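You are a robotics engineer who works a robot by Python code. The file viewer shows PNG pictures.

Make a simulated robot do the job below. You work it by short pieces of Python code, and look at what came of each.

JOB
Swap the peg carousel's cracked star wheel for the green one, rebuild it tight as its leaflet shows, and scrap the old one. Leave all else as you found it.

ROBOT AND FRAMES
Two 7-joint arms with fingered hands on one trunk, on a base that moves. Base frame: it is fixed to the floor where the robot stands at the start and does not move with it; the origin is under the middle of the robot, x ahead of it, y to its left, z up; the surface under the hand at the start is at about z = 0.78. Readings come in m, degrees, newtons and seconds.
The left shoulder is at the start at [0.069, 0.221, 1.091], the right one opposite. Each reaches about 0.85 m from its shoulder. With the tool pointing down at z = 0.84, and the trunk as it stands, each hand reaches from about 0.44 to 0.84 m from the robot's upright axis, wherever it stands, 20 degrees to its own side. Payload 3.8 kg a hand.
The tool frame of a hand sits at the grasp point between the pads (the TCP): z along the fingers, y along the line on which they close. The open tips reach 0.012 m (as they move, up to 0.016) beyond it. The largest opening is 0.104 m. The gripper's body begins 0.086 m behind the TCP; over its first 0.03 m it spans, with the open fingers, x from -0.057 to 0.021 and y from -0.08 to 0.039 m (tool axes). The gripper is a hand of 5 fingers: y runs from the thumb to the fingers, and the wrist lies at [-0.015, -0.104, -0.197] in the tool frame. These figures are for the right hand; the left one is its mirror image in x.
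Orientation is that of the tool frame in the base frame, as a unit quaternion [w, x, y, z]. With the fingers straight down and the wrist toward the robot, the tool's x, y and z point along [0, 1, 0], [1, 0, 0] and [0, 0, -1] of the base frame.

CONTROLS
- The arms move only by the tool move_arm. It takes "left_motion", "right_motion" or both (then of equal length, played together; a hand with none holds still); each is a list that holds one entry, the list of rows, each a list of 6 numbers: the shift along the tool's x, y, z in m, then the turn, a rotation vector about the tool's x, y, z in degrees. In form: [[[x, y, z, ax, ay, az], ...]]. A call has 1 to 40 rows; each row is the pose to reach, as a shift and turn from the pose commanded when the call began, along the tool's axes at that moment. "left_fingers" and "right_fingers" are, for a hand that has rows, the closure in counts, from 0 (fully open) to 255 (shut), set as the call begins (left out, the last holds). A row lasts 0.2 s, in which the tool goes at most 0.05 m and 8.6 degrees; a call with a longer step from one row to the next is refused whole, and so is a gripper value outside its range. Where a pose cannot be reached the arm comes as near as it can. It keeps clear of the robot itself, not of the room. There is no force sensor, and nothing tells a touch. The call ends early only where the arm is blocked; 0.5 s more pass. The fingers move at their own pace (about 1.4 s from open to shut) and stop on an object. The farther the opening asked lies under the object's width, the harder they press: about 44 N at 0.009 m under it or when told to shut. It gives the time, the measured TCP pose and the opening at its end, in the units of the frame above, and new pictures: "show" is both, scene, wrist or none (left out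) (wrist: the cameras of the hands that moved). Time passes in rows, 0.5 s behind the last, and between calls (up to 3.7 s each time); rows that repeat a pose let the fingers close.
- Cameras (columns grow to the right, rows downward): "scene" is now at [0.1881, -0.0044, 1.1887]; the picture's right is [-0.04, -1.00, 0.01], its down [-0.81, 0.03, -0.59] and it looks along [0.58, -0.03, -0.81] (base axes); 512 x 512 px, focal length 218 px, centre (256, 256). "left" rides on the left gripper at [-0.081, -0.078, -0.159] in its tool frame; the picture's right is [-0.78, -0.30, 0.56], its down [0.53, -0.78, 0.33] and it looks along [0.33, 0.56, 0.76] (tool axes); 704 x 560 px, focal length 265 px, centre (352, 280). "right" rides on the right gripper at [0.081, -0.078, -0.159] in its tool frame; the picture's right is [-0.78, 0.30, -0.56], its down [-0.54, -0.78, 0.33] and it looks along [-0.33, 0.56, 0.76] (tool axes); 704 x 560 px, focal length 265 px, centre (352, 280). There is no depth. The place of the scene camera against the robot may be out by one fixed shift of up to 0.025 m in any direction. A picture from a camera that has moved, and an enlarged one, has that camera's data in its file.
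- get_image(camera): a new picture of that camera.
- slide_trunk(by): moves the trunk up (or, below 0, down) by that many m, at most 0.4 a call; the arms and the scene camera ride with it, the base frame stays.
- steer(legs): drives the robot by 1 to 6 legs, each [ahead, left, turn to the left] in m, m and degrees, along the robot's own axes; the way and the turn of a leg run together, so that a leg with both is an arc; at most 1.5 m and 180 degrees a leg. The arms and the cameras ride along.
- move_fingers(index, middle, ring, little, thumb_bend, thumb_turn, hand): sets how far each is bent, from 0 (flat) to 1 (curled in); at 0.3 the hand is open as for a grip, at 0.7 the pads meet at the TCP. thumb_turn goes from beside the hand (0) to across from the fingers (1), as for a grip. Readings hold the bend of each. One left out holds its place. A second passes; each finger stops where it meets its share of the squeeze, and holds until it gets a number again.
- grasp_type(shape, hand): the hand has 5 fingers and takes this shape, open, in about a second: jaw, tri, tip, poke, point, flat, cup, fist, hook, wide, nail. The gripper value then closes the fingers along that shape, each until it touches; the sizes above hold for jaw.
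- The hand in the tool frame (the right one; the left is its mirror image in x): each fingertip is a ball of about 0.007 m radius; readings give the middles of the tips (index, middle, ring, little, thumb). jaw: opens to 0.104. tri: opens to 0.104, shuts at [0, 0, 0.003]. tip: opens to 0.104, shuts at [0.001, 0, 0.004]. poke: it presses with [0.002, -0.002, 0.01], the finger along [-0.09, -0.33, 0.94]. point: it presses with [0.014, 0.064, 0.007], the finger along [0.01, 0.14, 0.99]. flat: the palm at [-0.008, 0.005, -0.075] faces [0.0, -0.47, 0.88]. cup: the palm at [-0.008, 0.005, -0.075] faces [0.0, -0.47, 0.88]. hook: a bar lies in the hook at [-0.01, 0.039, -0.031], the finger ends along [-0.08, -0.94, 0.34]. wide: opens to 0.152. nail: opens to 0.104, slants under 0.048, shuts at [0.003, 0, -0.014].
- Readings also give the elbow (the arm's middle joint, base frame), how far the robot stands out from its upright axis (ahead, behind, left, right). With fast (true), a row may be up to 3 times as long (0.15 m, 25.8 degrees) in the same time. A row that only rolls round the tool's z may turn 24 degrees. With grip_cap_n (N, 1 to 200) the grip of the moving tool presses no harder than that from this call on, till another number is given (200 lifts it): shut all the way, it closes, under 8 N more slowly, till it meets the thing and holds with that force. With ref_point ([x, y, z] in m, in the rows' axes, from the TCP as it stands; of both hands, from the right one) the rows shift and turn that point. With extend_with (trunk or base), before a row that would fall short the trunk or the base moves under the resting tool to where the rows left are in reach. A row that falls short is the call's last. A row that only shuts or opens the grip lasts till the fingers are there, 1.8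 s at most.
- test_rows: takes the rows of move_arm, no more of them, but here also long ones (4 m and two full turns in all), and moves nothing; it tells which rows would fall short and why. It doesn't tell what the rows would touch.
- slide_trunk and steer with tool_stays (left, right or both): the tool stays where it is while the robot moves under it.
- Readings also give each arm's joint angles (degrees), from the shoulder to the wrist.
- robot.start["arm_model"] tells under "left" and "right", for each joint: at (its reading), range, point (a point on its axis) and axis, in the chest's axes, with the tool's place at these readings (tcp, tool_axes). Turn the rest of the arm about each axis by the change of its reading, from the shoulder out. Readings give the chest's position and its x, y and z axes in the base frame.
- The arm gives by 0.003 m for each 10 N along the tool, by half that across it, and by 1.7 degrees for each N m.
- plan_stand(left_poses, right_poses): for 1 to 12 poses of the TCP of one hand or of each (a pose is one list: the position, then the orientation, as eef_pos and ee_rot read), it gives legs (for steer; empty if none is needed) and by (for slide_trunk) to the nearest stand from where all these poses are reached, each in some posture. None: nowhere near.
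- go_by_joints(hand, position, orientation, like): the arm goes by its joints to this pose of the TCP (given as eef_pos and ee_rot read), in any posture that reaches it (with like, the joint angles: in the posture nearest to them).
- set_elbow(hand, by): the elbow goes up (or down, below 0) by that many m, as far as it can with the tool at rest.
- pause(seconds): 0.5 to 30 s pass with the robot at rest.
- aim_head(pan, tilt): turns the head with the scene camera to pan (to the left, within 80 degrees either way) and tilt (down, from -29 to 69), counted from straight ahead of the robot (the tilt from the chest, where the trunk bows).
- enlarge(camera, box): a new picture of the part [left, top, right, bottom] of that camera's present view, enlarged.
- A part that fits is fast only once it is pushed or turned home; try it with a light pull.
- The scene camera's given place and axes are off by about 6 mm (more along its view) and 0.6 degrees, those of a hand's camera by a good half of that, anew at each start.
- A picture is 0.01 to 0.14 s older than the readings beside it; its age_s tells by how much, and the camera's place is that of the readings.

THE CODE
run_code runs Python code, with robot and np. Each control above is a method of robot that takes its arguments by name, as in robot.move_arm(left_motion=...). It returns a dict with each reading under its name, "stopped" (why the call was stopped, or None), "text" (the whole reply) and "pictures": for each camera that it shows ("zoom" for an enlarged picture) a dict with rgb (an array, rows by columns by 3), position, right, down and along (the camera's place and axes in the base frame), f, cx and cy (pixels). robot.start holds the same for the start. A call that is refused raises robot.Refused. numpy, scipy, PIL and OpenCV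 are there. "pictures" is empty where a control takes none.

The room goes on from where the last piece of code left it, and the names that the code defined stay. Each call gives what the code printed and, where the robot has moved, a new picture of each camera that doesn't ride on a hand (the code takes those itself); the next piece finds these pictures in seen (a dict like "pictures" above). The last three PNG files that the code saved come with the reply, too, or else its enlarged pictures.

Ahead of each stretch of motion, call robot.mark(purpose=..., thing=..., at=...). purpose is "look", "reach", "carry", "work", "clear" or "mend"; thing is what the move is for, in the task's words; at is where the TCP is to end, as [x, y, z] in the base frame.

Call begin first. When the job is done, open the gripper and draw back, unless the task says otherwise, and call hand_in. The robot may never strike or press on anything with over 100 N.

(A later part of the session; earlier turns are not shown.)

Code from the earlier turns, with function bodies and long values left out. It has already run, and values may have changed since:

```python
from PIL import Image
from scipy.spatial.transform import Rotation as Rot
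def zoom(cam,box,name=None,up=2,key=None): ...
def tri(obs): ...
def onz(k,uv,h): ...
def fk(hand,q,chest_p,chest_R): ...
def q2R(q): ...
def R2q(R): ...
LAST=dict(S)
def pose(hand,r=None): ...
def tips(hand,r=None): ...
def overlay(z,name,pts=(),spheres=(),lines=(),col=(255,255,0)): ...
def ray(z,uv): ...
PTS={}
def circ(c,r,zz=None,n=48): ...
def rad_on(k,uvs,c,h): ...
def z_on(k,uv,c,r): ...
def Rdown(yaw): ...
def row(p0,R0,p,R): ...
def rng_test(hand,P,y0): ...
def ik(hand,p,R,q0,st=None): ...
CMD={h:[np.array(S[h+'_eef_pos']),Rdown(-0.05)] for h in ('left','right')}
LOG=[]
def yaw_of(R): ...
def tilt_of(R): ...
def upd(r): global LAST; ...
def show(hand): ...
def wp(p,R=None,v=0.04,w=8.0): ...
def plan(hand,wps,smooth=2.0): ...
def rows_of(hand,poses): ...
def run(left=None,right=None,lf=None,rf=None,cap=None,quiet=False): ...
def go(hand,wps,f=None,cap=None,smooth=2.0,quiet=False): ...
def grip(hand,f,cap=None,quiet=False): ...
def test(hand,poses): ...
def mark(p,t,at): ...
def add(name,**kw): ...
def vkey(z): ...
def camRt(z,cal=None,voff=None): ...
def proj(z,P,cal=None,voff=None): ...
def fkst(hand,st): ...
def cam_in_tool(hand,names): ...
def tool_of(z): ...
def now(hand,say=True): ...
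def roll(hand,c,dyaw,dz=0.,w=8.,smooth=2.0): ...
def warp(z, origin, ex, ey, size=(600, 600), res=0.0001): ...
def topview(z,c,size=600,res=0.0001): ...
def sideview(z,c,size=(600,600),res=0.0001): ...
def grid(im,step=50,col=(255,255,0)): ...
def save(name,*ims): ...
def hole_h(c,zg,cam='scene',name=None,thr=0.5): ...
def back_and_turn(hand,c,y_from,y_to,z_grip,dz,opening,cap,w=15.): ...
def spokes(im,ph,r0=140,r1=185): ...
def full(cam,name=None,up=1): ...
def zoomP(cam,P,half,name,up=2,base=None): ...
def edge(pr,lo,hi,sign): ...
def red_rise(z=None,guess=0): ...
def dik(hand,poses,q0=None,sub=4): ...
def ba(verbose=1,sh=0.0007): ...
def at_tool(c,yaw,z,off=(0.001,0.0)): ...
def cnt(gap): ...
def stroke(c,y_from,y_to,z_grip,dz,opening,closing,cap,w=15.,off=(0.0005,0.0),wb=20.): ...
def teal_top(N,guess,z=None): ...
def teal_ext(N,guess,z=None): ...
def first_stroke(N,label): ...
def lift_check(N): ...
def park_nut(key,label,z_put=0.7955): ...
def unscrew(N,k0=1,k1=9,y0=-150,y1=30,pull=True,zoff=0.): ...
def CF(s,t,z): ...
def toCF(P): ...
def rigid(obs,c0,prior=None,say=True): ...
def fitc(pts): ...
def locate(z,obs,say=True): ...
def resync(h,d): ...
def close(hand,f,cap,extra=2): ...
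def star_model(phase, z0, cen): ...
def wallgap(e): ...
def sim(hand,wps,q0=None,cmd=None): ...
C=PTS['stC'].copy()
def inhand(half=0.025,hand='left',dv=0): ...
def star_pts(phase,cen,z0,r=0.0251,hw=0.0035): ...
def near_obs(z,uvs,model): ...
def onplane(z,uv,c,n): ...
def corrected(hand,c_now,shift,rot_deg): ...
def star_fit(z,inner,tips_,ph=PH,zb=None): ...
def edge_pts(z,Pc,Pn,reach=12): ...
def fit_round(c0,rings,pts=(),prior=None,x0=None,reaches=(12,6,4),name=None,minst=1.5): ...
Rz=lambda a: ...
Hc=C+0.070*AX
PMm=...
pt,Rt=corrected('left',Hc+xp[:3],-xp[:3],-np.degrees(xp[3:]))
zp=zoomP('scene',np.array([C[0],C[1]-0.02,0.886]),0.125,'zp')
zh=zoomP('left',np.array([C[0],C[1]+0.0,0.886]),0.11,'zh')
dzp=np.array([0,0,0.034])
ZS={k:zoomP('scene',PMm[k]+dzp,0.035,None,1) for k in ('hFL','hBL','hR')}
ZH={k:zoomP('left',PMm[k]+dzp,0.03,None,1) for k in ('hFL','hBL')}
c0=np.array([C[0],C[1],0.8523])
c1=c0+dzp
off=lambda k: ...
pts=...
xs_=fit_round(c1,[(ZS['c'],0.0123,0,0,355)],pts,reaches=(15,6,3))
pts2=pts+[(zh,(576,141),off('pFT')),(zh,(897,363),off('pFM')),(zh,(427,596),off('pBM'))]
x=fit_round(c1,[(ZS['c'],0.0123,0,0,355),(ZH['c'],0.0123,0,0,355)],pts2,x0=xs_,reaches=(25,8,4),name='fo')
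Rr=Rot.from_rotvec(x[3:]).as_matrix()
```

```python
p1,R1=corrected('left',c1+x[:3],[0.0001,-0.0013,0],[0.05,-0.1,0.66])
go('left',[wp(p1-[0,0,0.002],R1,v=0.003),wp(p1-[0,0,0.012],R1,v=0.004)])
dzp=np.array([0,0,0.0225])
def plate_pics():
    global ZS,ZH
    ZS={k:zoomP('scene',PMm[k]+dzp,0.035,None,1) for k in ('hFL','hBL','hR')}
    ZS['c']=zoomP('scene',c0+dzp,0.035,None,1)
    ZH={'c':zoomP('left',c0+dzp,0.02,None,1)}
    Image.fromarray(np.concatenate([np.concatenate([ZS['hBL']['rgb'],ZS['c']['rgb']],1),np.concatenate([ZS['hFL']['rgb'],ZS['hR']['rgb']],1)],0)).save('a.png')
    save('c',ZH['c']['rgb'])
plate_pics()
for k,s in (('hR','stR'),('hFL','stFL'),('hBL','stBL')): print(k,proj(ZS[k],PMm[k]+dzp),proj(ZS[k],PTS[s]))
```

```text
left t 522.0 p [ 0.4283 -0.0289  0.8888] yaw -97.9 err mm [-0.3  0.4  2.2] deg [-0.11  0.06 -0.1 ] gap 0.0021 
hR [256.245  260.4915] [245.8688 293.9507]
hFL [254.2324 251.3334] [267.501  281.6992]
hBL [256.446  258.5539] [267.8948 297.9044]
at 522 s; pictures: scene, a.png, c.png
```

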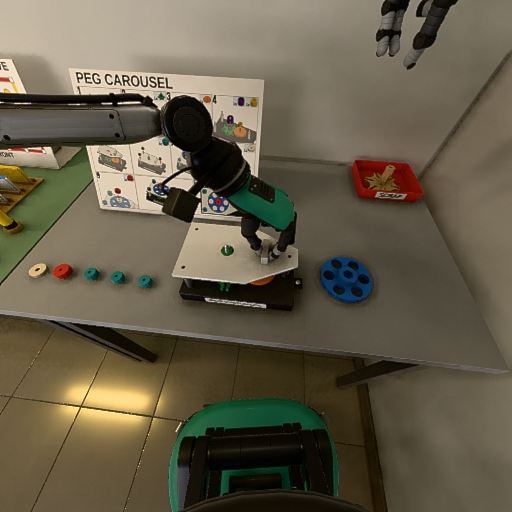

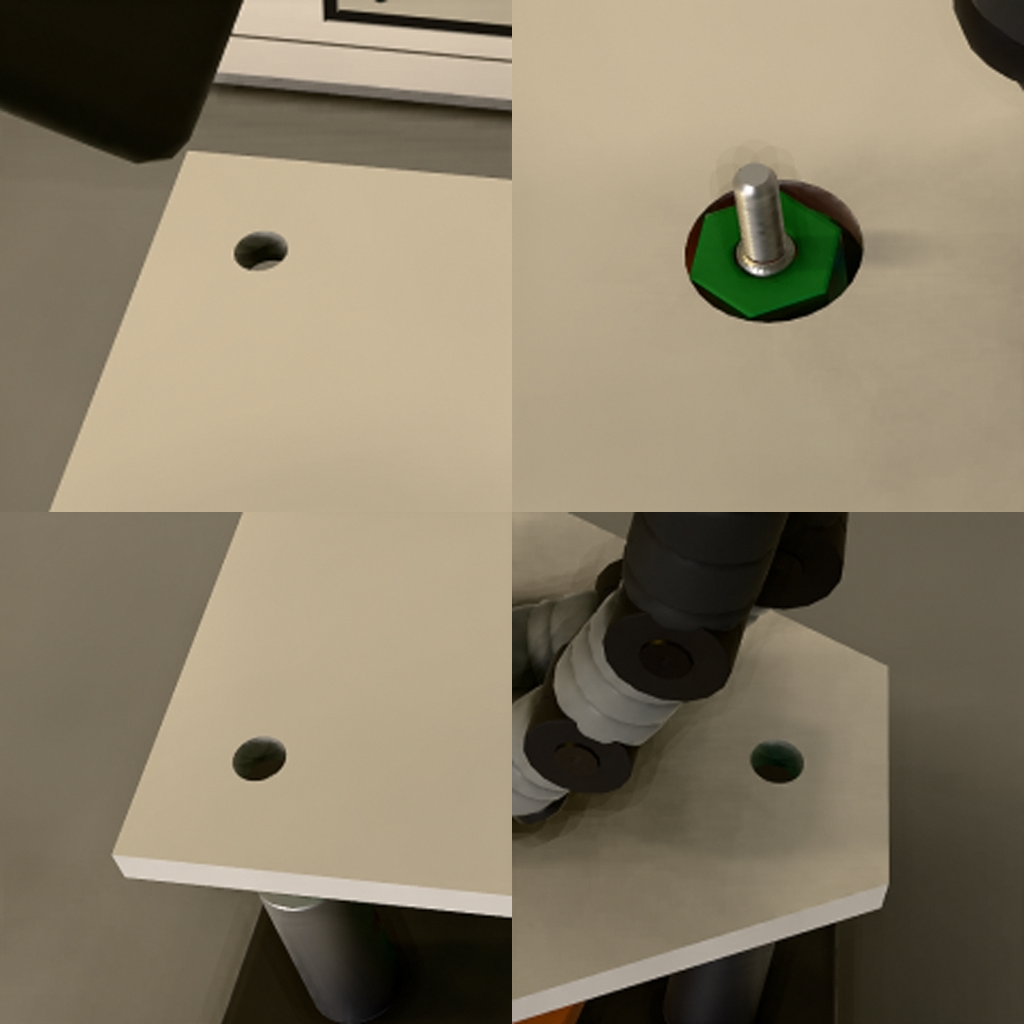

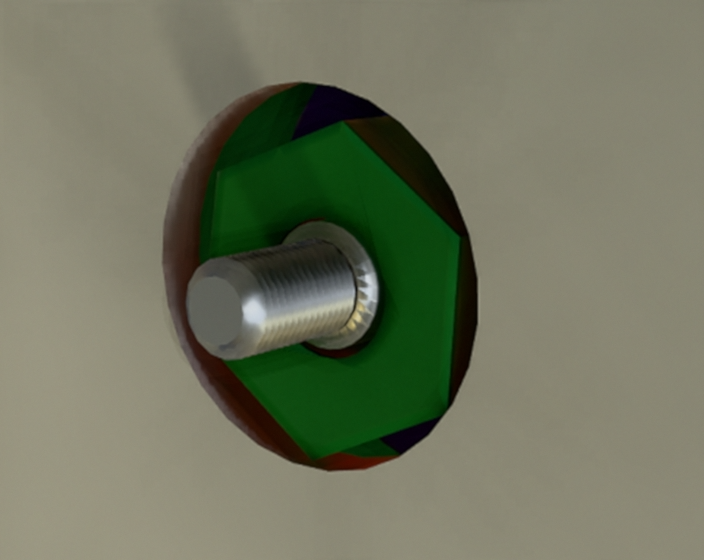

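```python
print('stC in scene',proj(ZS['c'],C),'seen (243,175)')
locate(ZH['c'],[(C,(215,309))])
c1=c0+dzp
pts=[(ZS['hBL'],(261,251),off('hBL')),(ZS['hBL'],(187,151),off('pBL')),(ZS['hFL'],(259.5,246.5),off('hFL')),(ZS['hFL'],(112,342),off('pFL')),
     (ZS['hR'],(265,249.5),off('hR')),(ZS['hR'],(377,154),off('pBT')),(ZS['hR'],(376,372),off('pFT'))]
xs_=fit_round(c1,[(ZS['c'],0.0123,0,20,355)],pts,reaches=(15,6,3))
x=fit_round(c1,[(ZS['c'],0.0123,0,20,355),(ZH['c'],0.0123,0,0,355)],pts,x0=xs_,reaches=(25,8,4))
for xx in (xs_,x):
    Rr=Rot.from_rotvec(xx[3:]).as_matrix()
    for k,s in (('hR','stR'),('hFL','stFL'),('hBL','stBL')):
        q=c1+xx[:3]+Rr@(off(k)-[0,0,0.006]); print(k,((q-PTS[s])*1000).round(2))
```

```text
stC in scene [243.5128 173.6622] seen (243,175)
cam corr [-1.07  0.51 -0.62] rms 0.6 true-cmd [-0.33  0.44 -0.33] [-0.07  0.1  -0.21]
shift mm [ 0.52 -0.89  1.12] rot deg [-0.12 -0.01  0.14] sd [0.22 0.08 0.3 ] [0.18 0.21 0.1 ] rms 0.35 n 86
shift mm [ 0.75 -1.09  0.8 ] rot deg [0.25 0.31 0.34] sd [0.09 0.04 0.18] [0.16 0.21 0.1 ] rms 0.56 n 156
hR [ 0.73 -1.21  3.5 ]
hFL [ 0.17 -1.24  3.11]
hBL [ 0.33 -0.84  3.06]
hR [ 1.33 -1.43  2.55]
hFL [ 0.1  -1.52  3.47]
hBL [ 0.31 -0.8   2.84]
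at 522 s; pictures: none, as the robot has not moved
```

```python
p1,R1=corrected('left',c1+x[:3],[-0.0004,0.0008,0],[0,0,-0.15])
go('left',[wp(p1-[0,0,0.001],R1,v=0.002),wp(p1-[0,0,0.008],R1,v=0.0025)])
dzp=np.array([0,0,0.0153]); plate_pics()
for k,s in (('hR','stR'),('hFL','stFL'),('hBL','stBL')): print(k,proj(ZS[k],PMm[k]+dzp),proj(ZS[k],PTS[s]))
```

```text
left t 523.5 p [ 0.4292 -0.0283  0.8784] yaw -97.8 err mm [ 1.2  0.1 -0.2] deg [-0.34  0.07  0.17] gap 0.0021 
hR [255.5082 256.6742] [252.5069 260.3217]
hFL [254.628  259.6918] [254.6956 262.3877]
hBL [252.4686 257.1431] [253.283  261.1747]
at 524 s; pictures: scene, a.png, c.png
```

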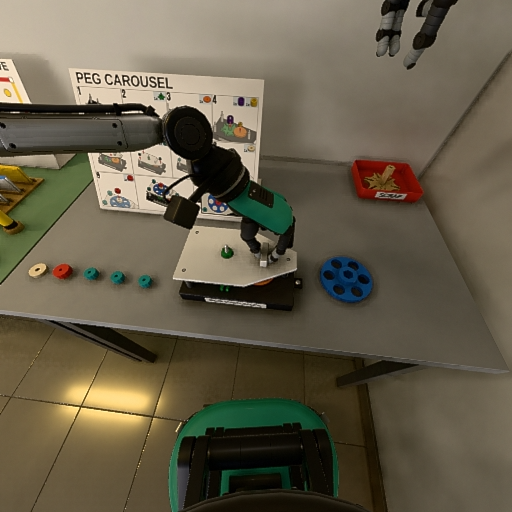

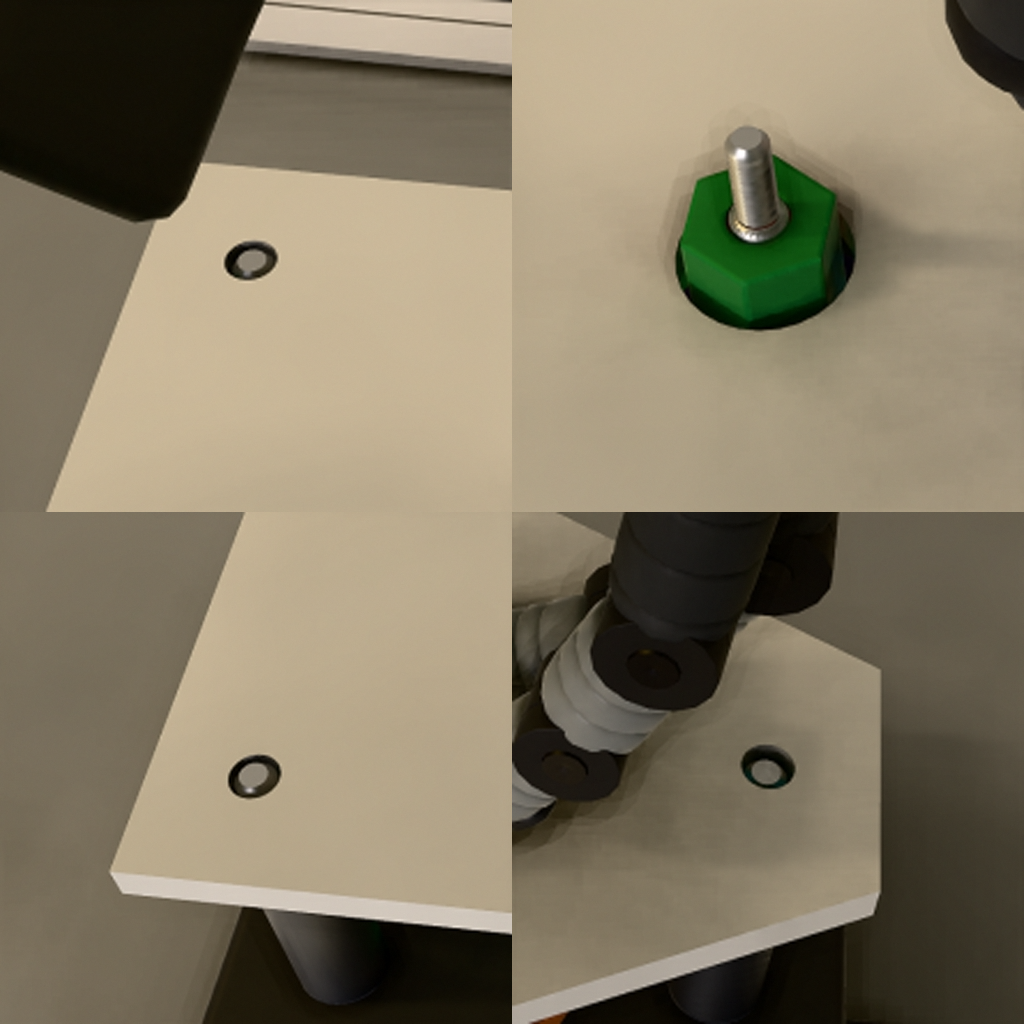

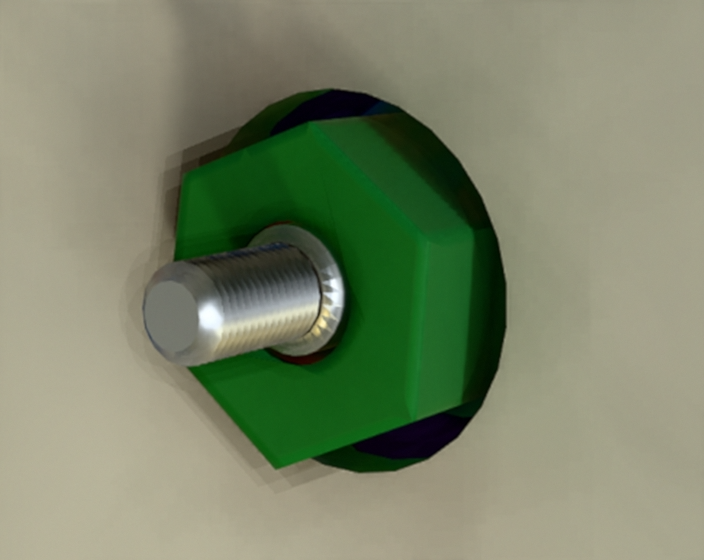

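```python
p1,R1=CMD['left']
go('left',[wp(p1-[0,0,0.0155],R1,v=0.003)])
dzp=np.array([0,0,0.0]); plate_pics()
for k,s in (('hR','stR'),('hFL','stFL'),('hBL','stBL')): print(k,proj(ZS[k],PMm[k]+dzp),proj(ZS[k],PTS[s]))
zt=zoomP('scene',np.array([0.44,0.28,0.795]),0.085,'zt')
```

```text
left t 525.7 p [ 0.4273 -0.0277  0.864 ] yaw -97.9 err mm [-0.7  0.7  0.9] deg [-0.23 -0.05  0.05] gap 0.0017 
hR [259.4076 256.0394] [271.8579 197.543 ]
hFL [259.7501 250.3731] [231.9061 194.3911]
hBL [255.5929 256.526 ] [234.3107 186.8949]
at 526 s; pictures: scene, a.png, c.png, zt.png
```

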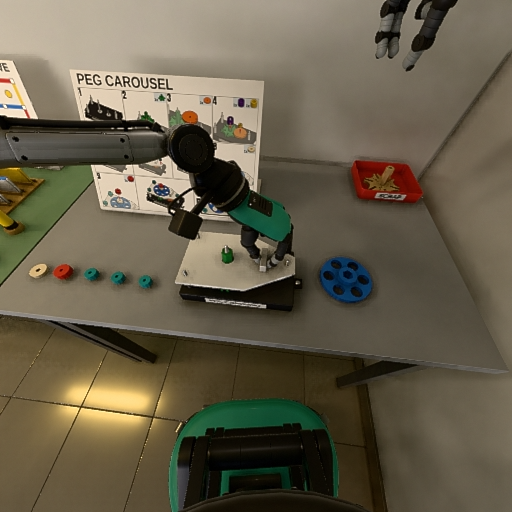

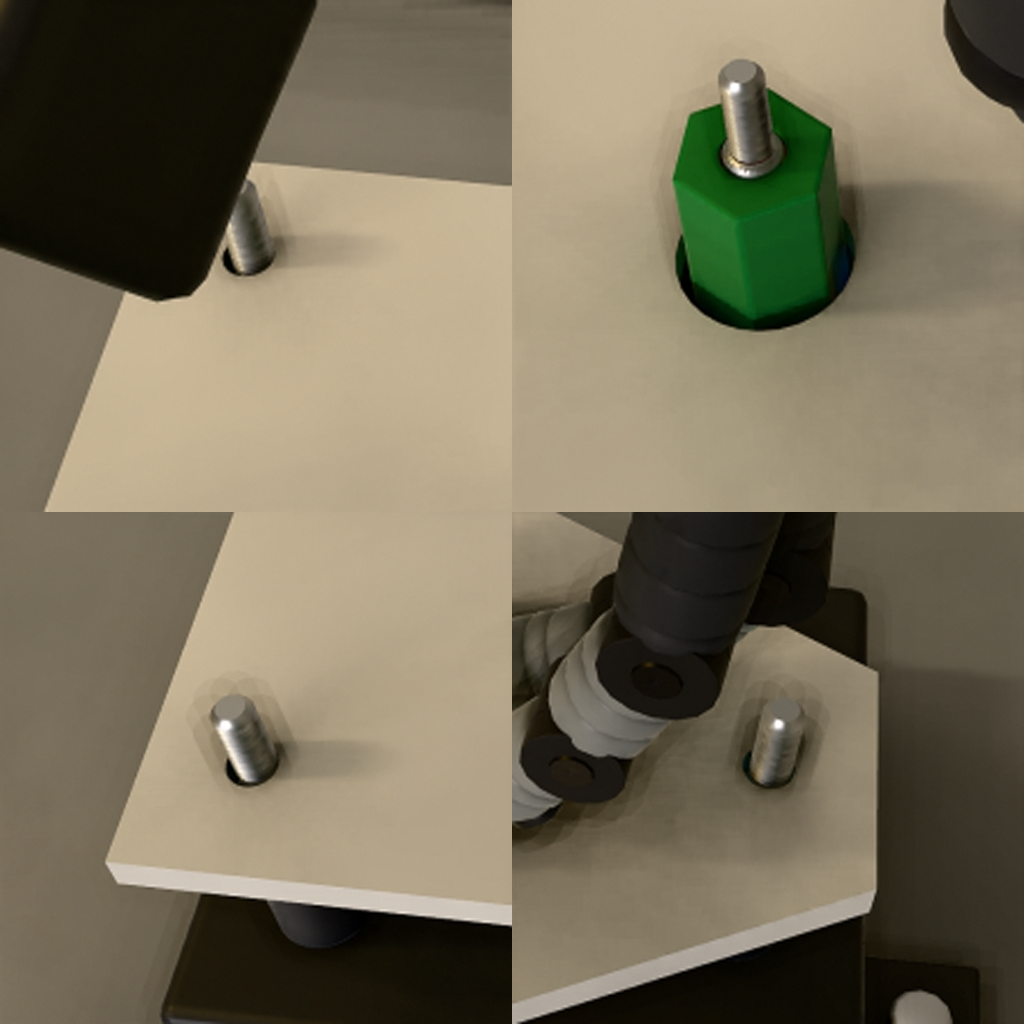

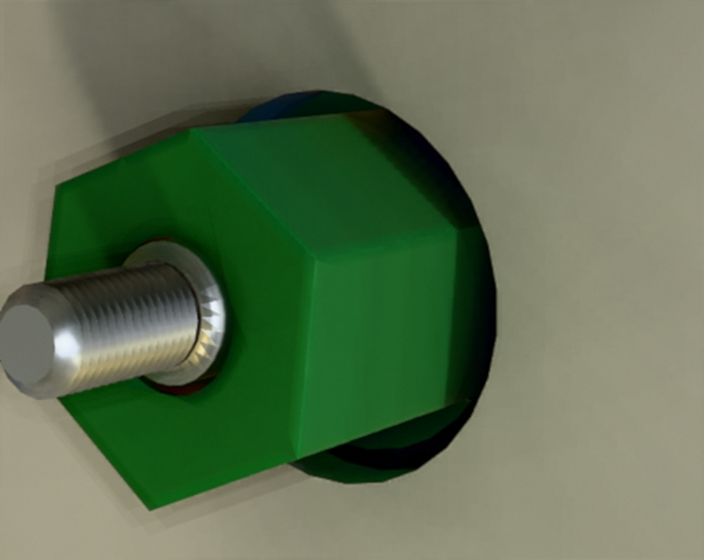

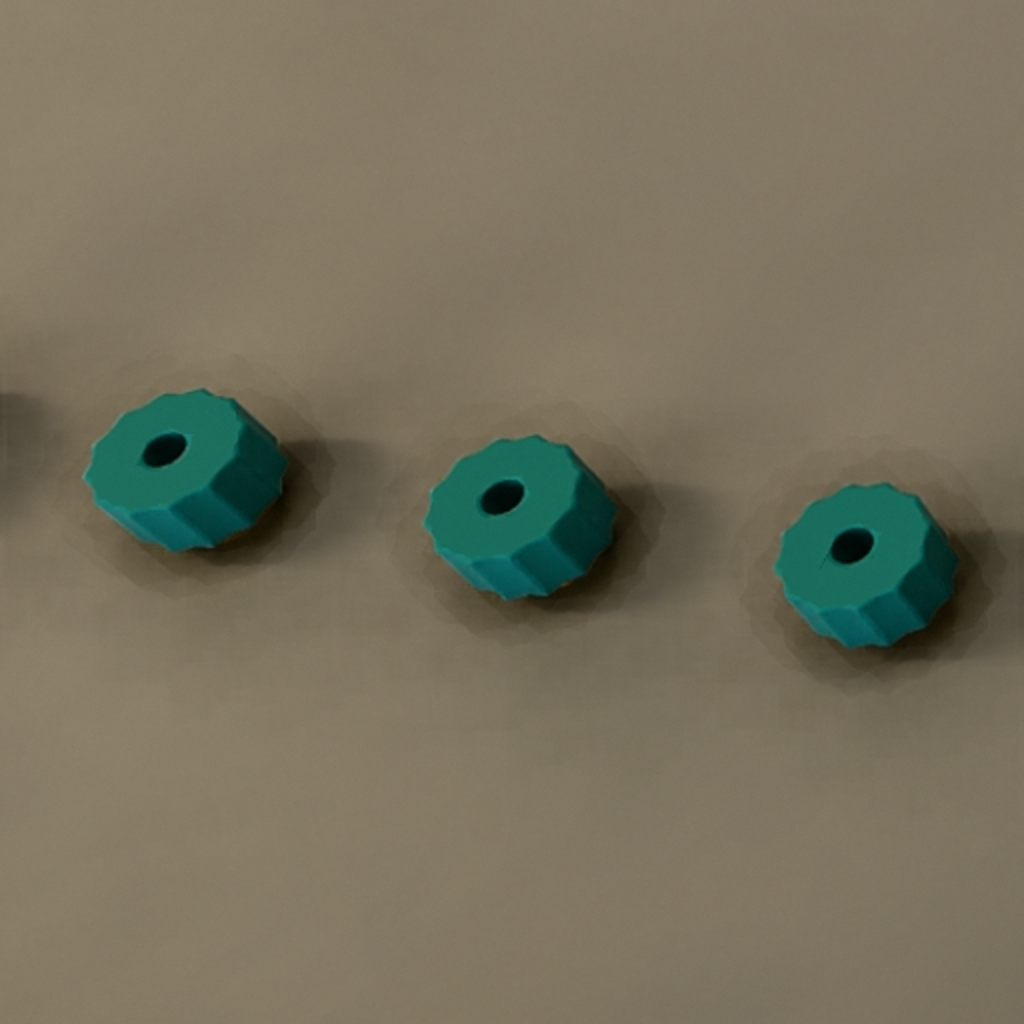

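```python
for i,(h,c_,st) in enumerate(LOG):
    if h=='left' and (36<i<66 or 84<i<106): print(i,round(st['time'],1) if 'time' in st else '',c_[0].round(4),round(yaw_of(c_[1]),1),st[h+'_finger_gap'],np.array(st[h+'_fingertips'])[[0,1,4]].round(4).tolist())
print(list(LAST.keys()))
T=[onz(zt,uv,0.7985) for uv in [(852,545),(503,497),(165,450)]]; print(np.round(T,4))
```

```text
37  [ 0.425  -0.21    0.8005] -100.0 0.0268 [[-0.0094, 0.0173, 0.0034], [0.0089, 0.0183, 0.0027], [-0.0002, -0.0211, 0.0026]]
38  [ 0.425  -0.21    0.8005] -100.0 0.0561 [[-0.007, 0.0346, 0.0039], [0.0089, 0.0337, 0.0041], [-0.0002, -0.0355, 0.0034]]
39  [ 0.425 -0.21   0.83 ] -100.0 0.0563 [[-0.007, 0.0346, 0.0039], [0.009, 0.0352, 0.0038], [-0.0002, -0.0355, 0.0034]]
40  [ 0.4221 -0.0707  0.89  ] -150.0 0.0366 [[-0.0087, 0.025, 0.0044], [0.0087, 0.025, 0.0039], [0.0003, -0.0258, 0.0028]]
41  [ 0.4221 -0.0707  0.8678] -150.0 0.0366 [[-0.0087, 0.025, 0.0044], [0.0087, 0.025, 0.0039], [0.0003, -0.0258, 0.0028]]
42  [ 0.4221 -0.0707  0.8678] -150.0 0.0188 [[-0.0092, 0.0141, 0.0029], [0.0087, 0.0151, 0.0038], [0.0006, -0.0207, 0.0027]]
43  [ 0.4231 -0.0724  0.8688] 30.0 0.0122 [[-0.0104, 0.014, 0.0039], [0.0103, 0.0103, 0.003], [-0.0087, -0.0167, 0.0022]]
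44  [ 0.4231 -0.0724  0.8688] 30.0 0.0362 [[-0.0092, 0.0251, 0.0036], [0.0086, 0.0254, 0.004], [0.0001, -0.0259, 0.0024]]
45  [ 0.4223 -0.0711  0.8683] -150.0 0.0361 [[-0.0092, 0.0251, 0.0036], [0.0086, 0.0254, 0.004], [0.0001, -0.0259, 0.0024]]
46  [ 0.4228 -0.072   0.8703] 30.0 0.0188 [[-0.0089, 0.0151, 0.004], [0.0092, 0.0172, 0.0027], [-0.0002, -0.017, 0.0023]]
47  [ 0.4223 -0.0711  0.8688] -150.0 0.0344 [[-0.0093, 0.0257, 0.0047], [0.0084, 0.0245, 0.0042], [0.0003, -0.027, 0.0027]]
48  [ 0.4228 -0.072   0.8708] 30.0 0.0198 [[-0.008, 0.0163, 0.0044], [0.0097, 0.0168, 0.0041], [-0.0001, -0.0189, 0.0038]]
49  [ 0.4223 -0.0711  0.8693] -150.0 0.0356 [[-0.0087, 0.0253, 0.0037], [0.0084, 0.025, 0.004], [-0.0003, -0.0261, 0.0032]]
50  [ 0.4228 -0.072   0.8718] 30.0 0.0187 [[-0.0084, 0.0153, 0.0034], [0.0088, 0.0163, 0.0037], [-0.0002, -0.0176, 0.0033]]
51  [ 0.4223 -0.0711  0.8698] -150.0 0.0369 [[-0.008, 0.0252, 0.0041], [0.0093, 0.0249, 0.0044], [0.0003, -0.0258, 0.0025]]
52  [ 0.4228 -0.072   0.8723] 30.0 0.0186 [[-0.0091, 0.0147, 0.0039], [0.0089, 0.0165, 0.0027], [-0.0001, -0.0165, 0.0035]]
53  [ 0.4223 -0.0711  0.8703] -150.0 0.0353 [[-0.0091, 0.0245, 0.0039], [0.0091, 0.0252, 0.0033], [0.0, -0.0261, 0.0027]]
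54  [ 0.4228 -0.072   0.8728] 30.0 0.0198 [[-0.0086, 0.0162, 0.0044], [0.0091, 0.0164, 0.0036], [0.0002, -0.0175, 0.0035]]
55  [ 0.4223 -0.0711  0.8708] -150.0 0.0366 [[-0.0087, 0.0247, 0.0021], [0.0087, 0.0251, 0.0038], [0.0001, -0.026, 0.0023]]
56  [ 0.4228 -0.072   0.8733] 30.0 0.0188 [[-0.009, 0.0148, 0.0041], [0.0086, 0.0163, 0.0031], [0.0006, -0.0175, 0.0035]]
57  [ 0.4223 -0.0711  0.8713] -150.0 0.0346 [[-0.009, 0.0249, 0.0039], [0.0083, 0.0252, 0.0043], [0.0005, -0.0264, 0.0027]]
58  [ 0.4228 -0.072   0.8738] 30.0 0.0198 [[-0.0079, 0.0166, 0.0036], [0.0093, 0.0171, 0.0034], [-0.0002, -0.0173, 0.0032]]
59  [ 0.4223 -0.0711  0.8718] -150.0 0.0356 [[-0.0079, 0.0249, 0.0048], [0.009, 0.0255, 0.0039], [0.0, -0.0261, 0.0027]]
60  [ 0.4228 -0.072   0.8743] 30.0 0.0211 [[-0.0088, 0.016, 0.0034], [0.0091, 0.0149, 0.0012], [-0.0005, -0.0164, 0.0028]]
61  [ 0.4228 -0.072   0.8943] 30.0 0.0211 [[-0.0088, 0.016, 0.0034], [0.0091, 0.0149, 0.0012], [-0.0009, -0.0153, 0.0029]]
62  [0.45   0.34   0.7965] -20.0 0.0212 [[-0.0078, 0.0156, 0.0033], [0.0091, 0.0149, 0.0012], [0.0003, -0.0149, 0.0018]]
63  [0.45   0.34   0.7965] -20.0 0.0371 [[-0.0089, 0.0254, 0.0029], [0.0089, 0.0254, 0.0039], [-0.0007, -0.0263, 0.0032]]
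64  [0.4954 0.105  0.8678] -150.0 0.0371 [[-0.0089, 0.0254, 0.0029], [0.0089, 0.0254, 0.0039], [-0.0007, -0.0263, 0.0032]]
65  [0.4954 0.105  0.8678] -150.0 0.0189 [[-0.0085, 0.0132, 0.0033], [0.0091, 0.0152, 0.0028], [-0.0003, -0.0173, 0.0018]]
85  [0.44   0.28   0.7955] -20.0 0.0356 [[-0.009, 0.0245, 0.005], [0.0088, 0.0251, 0.0041], [0.0003, -0.0261, 0.0027]]
86  [0.4066 0.1189 0.8678] -150.0 0.0353 [[-0.009, 0.0245, 0.005], [0.0088, 0.0251, 0.0041], [0.0003, -0.0261, 0.0027]]
87  [0.4066 0.1189 0.8678] -150.0 0.0194 [[-0.008, 0.0139, 0.0028], [0.0088, 0.0151, 0.0023], [-0.0003, -0.0167, 0.0023]]
88  [0.4066 0.118  0.8685] -27.0 0.0174 [[-0.008, 0.0139, 0.0028], [0.009, 0.0146, 0.0038], [-0.0001, -0.0177, 0.0029]]
89  [0.407  0.1189 0.8683] 155.0 0.0366 [[-0.0083, 0.0255, 0.0048], [0.0091, 0.0251, 0.0038], [-0.0006, -0.0267, 0.003]]
90  [0.4066 0.118  0.869 ] -27.0 0.0182 [[-0.0092, 0.0167, 0.0043], [0.0088, 0.0148, 0.0044], [-0.0001, -0.0169, 0.0026]]
91  [0.407  0.1189 0.8688] 155.0 0.0358 [[-0.0092, 0.0254, 0.0043], [0.0091, 0.0247, 0.004], [0.0011, -0.0258, 0.0032]]
92  [0.4066 0.118  0.8695] -27.0 0.019 [[-0.0083, 0.0151, 0.0041], [0.0092, 0.0147, 0.0044], [-0.0001, -0.0178, 0.0026]]
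93  [0.407  0.1189 0.869 ] 155.0 0.037 [[-0.0083, 0.0245, 0.004], [0.0091, 0.0248, 0.0037], [-0.0003, -0.0256, 0.0029]]
94  [0.4066 0.118  0.8697] -27.0 0.0191 [[-0.0098, 0.0155, 0.0038], [0.009, 0.0162, 0.0033], [-0.0008, -0.0163, 0.0031]]
95  [0.407  0.1189 0.8695] 155.0 0.0367 [[-0.0089, 0.025, 0.0041], [0.0075, 0.0247, 0.004], [0.0003, -0.0258, 0.004]]
96  [0.4066 0.118  0.8702] -27.0 0.0192 [[-0.0081, 0.0147, 0.0026], [0.0086, 0.0146, 0.0038], [-0.0001, -0.0172, 0.0037]]
97  [0.407  0.1189 0.87  ] 155.0 0.0365 [[-0.008, 0.0248, 0.0038], [0.0083, 0.0251, 0.0045], [-0.0008, -0.0259, 0.003]]
98  [0.4066 0.118  0.8707] -27.0 0.0187 [[-0.0078, 0.0154, 0.0039], [0.0092, 0.0155, 0.0035], [0.0001, -0.0171, 0.0033]]
99  [0.407  0.1189 0.8705] 155.0 0.0359 [[-0.0083, 0.0249, 0.004], [0.0093, 0.0253, 0.0037], [-0.0002, -0.0264, 0.004]]
100  [0.4066 0.118  0.8712] -27.0 0.0197 [[-0.0082, 0.0154, 0.0042], [0.0074, 0.0149, 0.0038], [0.0005, -0.0183, 0.0028]]
101  [0.407  0.1189 0.871 ] 155.0 0.0368 [[-0.0083, 0.0249, 0.0035], [0.009, 0.0253, 0.0039], [0.0001, -0.0256, 0.0036]]
102  [0.4066 0.118  0.8717] -27.0 0.019 [[-0.0097, 0.0138, 0.0027], [0.0085, 0.0152, 0.0036], [0.0011, -0.0178, 0.0026]]
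103  [0.407  0.1189 0.8715] 155.0 0.0355 [[-0.0099, 0.0253, 0.0045], [0.0074, 0.0252, 0.0046], [-0.0002, -0.0258, 0.0031]]
104  [0.4066 0.118  0.8745] -27.0 0.018 [[-0.0096, 0.0139, 0.0036], [0.0097, 0.0156, 0.004], [-0.0002, -0.0184, 0.0023]]
105  [0.43   0.22   0.7955] -22.0 0.0154 [[-0.0094, 0.0133, 0.0061], [0.0086, 0.0152, 0.0039], [-0.0003, -0.0196, 0.0034]]
['stopped', 'text', 'time_s', 'left_eef_pos', 'left_ee_rot', 'left_finger_gap', 'left_shape', 'left_bend', 'left_fingertips', 'left_joint angles', 'left_elbow', 'right_eef_pos', 'right_ee_rot', 'right_finger_gap', 'right_shape', 'right_bend', 'right_fingertips', 'right_joint angles', 'right_elbow', "left joints allow a turn about the tool's z of", 'trunk travel left (down, up)', 'robot x, y, heading', 'stands out', 'chest position', 'chest axes', 'head pan, tilt']
[[0.4294 0.2207 0.7985]
 [0.4408 0.2803 0.7985]
 [0.4522 0.3391 0.7985]]
at 526 s; pictures: none, as the robot has not moved
```

```python
mark('clear','plate',[Hc[0],Hc[1],0.91])
p1,R1=CMD['left']
run(left=[(p1,R1)]*3,lf=166,quiet=True)
N=T[0]
mark('reach','teal nut',[N[0],N[1],0.7955])
go('left',[wp([p1[0],p1[1],0.90],R1,v=0.018),wp([0.43,0.0,0.92],-98,v=0.03),wp([0.43,0.13,0.915],-98,v=0.045),wp([N[0],N[1],0.87],-98,v=0.035),wp([N[0],N[1],0.825],-98,v=0.018)],smooth=2)
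zh=zoomP('left',N,0.03,'zh'); zs=zoomP('scene',N,0.03,'zs')
x=fit_round(N,[(zh,0.00345,0,0,355),(zs,0.00345,0,0,355)],prior=(np.zeros(6),np.array([.01,.01,.001,.002,.002,.001])),reaches=(30,12,5),name='fo')
zp=zoomP('scene',np.array([C[0],C[1]-0.02,0.85]),0.125,'zp')
```

```text
left t 531.5 p [0.4274 0.2205 0.8238] yaw -97.7 err mm [-2.  -0.2 -1.2] deg [-0.09  0.35  0.32] gap 0.0359 
shift mm [-1.22 -1.09  1.56] rot deg [ 0.    0.02 -0.  ] sd [0.07 0.08 0.15] [0.11 0.12 0.06] rms 0.54 n 81
at 532 s; pictures: scene, fo0.png, fo1.png, zp.png
```

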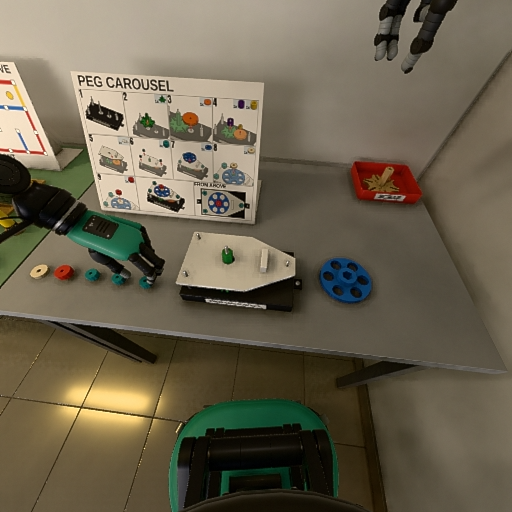

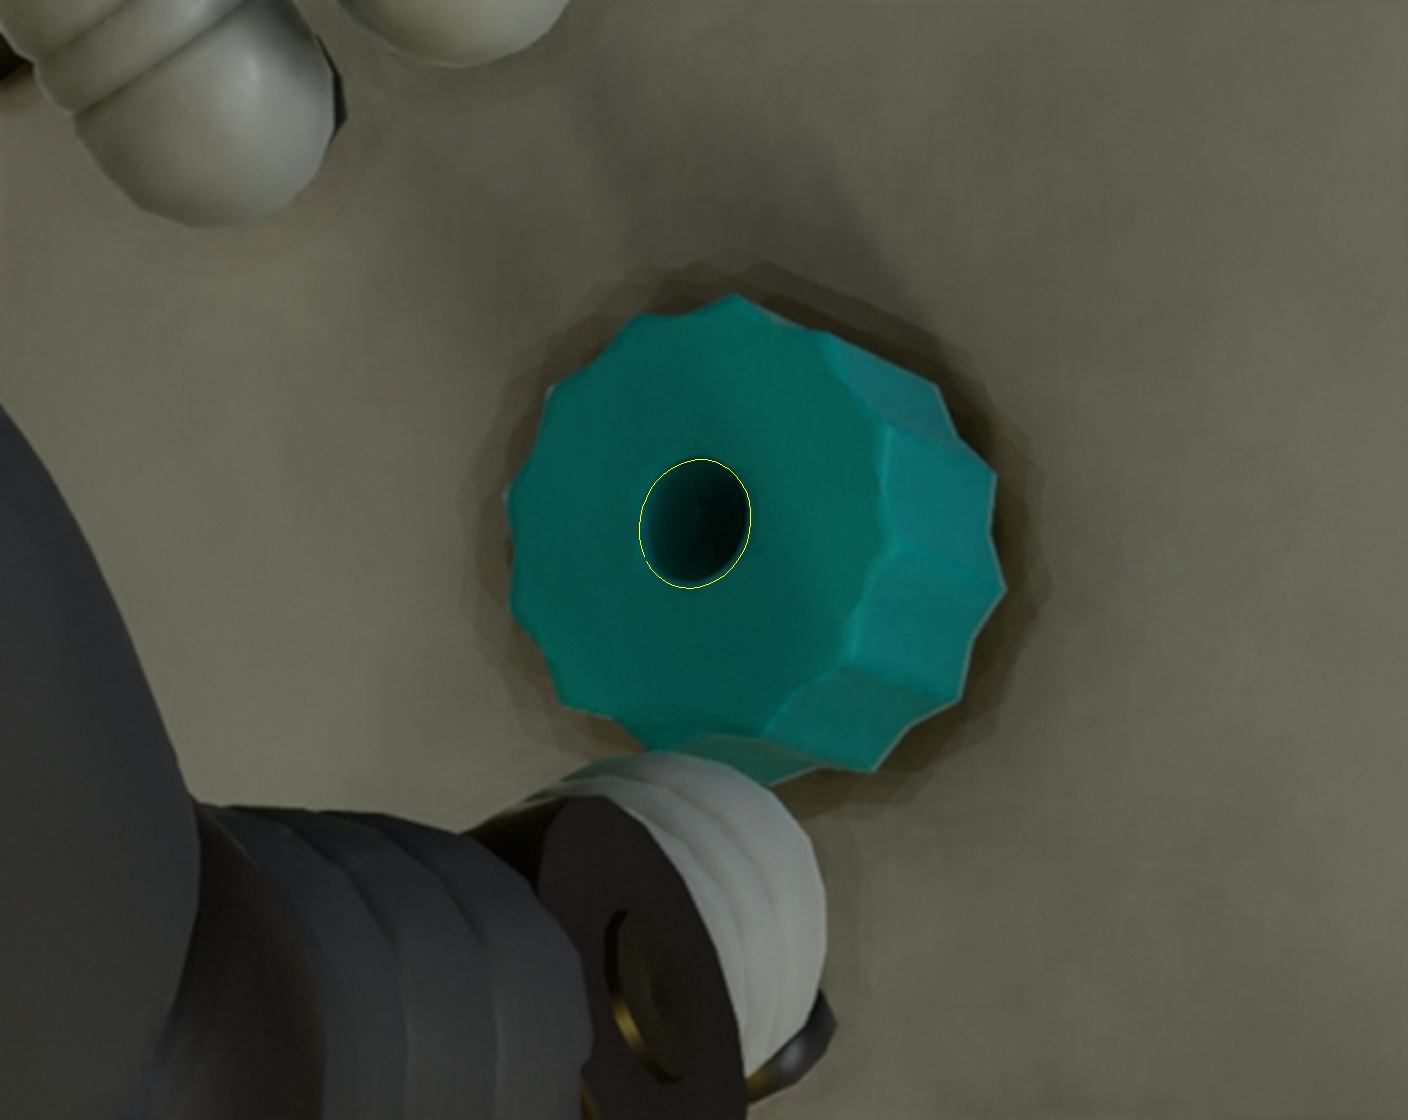

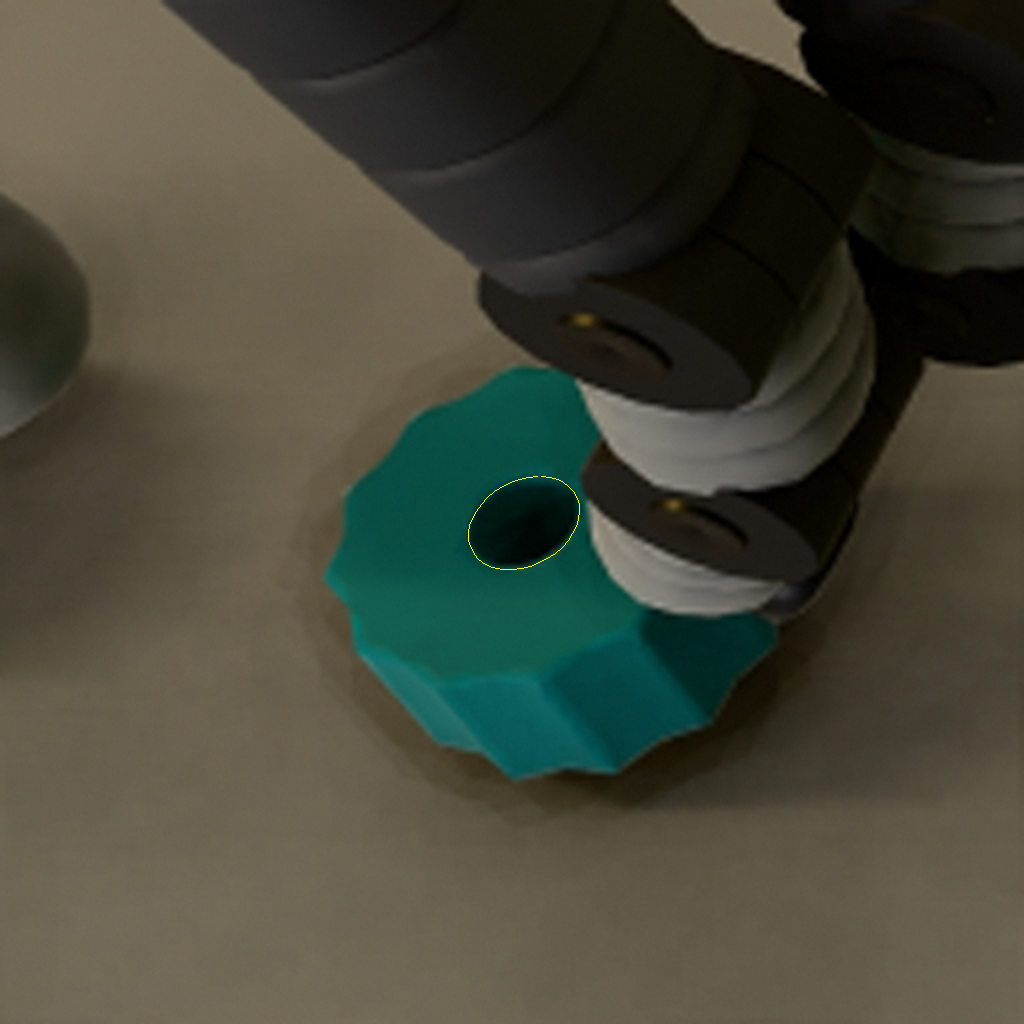

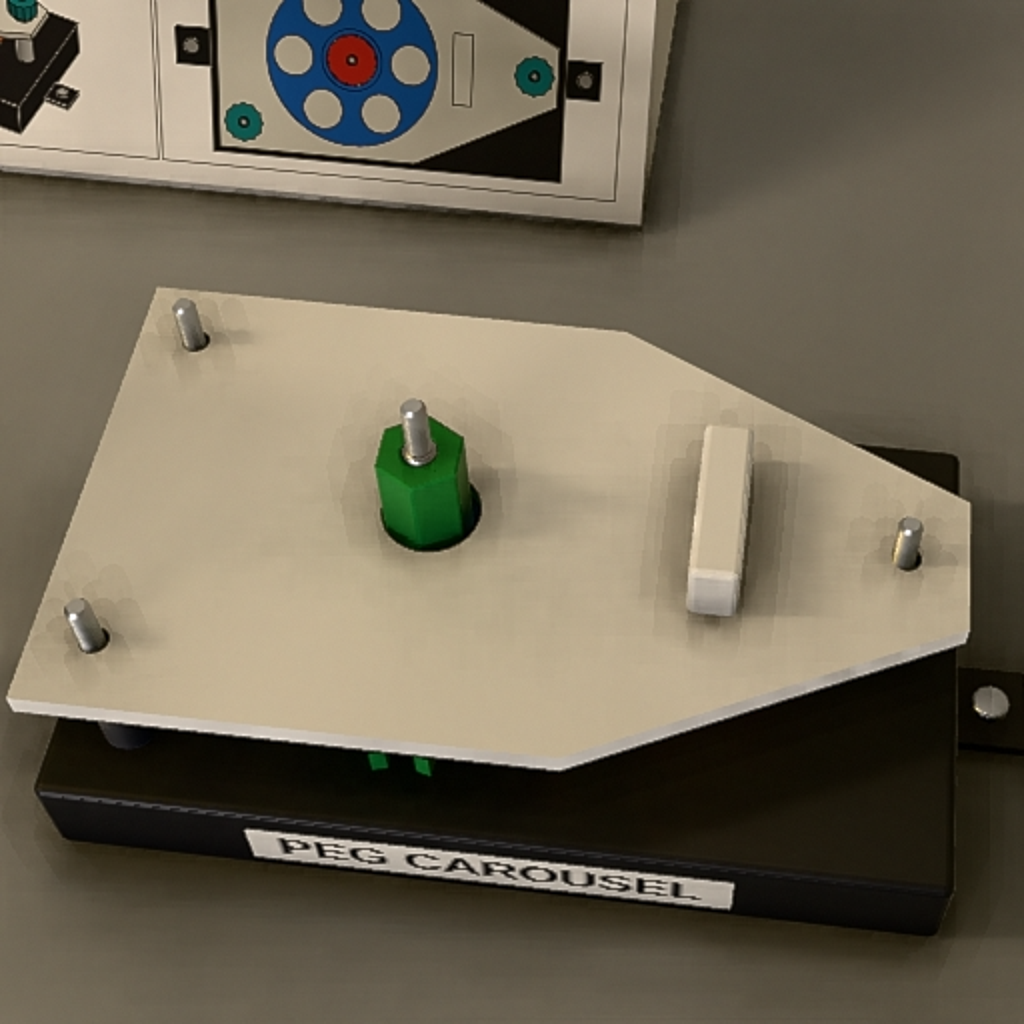

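```python
def hand_aim(zh,uv,ztop):
    """command that puts the TCP over the point seen at uv"""
    q=onz(zh,uv,ztop); p,R=tool_of(zh); return zh['cmd'][0][:2]+(q-p)[:2]
g=hand_aim(zh,(696,523),0.7995); print(g)
g=0.5*(g+np.array([0.4287,0.220]))
go('left',[wp([g[0],g[1],0.7968],-98,v=0.012)])
close('left',215,15,2)
assert 0.0165<LAST['left_finger_gap']<0.025
S=PTS['stR'].copy()
mark('carry','teal nut',[S[0],S[1],0.873])
go('left',[wp([g[0],g[1],0.85],-98,v=0.02),wp([0.425,0.16,0.925],-102,v=0.035),wp([S[0],S[1]+0.035,0.925],-121,v=0.045),wp([S[0],S[1],0.91],-125,v=0.02),wp([S[0],S[1],0.888],-125,v=0.009)],smooth=2)
H=np.array([S[0],S[1],0.891])
zh=zoomP('left',H-[0,0,0.015],0.035,'zh'); zs=zoomP('scene',H-[0,0,0.015],0.035,'zs')
```

```text
[0.4297 0.2203]
left t 532.8 p [0.4289 0.2214 0.7953] yaw -97.8 err mm [-0.3  1.2 -1.5] deg [-0.1   0.24  0.2 ] gap 0.0359 
left t 534.5 p [0.4287 0.2217 0.7955] yaw -97.8 err mm [-0.5  1.5 -1.3] deg [-0.1   0.24  0.2 ] gap 0.0184 
  tips [[-0.0092, 0.0145, 0.0033], [0.0091, 0.0151, 0.0036], [-0.0001, -0.0174, 0.0034]]
left t 538.4 p [ 0.4224 -0.0707  0.8864] yaw -124.8 err mm [ 0.1  0.  -1.6] deg [-0.14 -0.07  0.2 ] gap 0.0182
at 538 s; pictures: scene, zh.png, zs.png
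```

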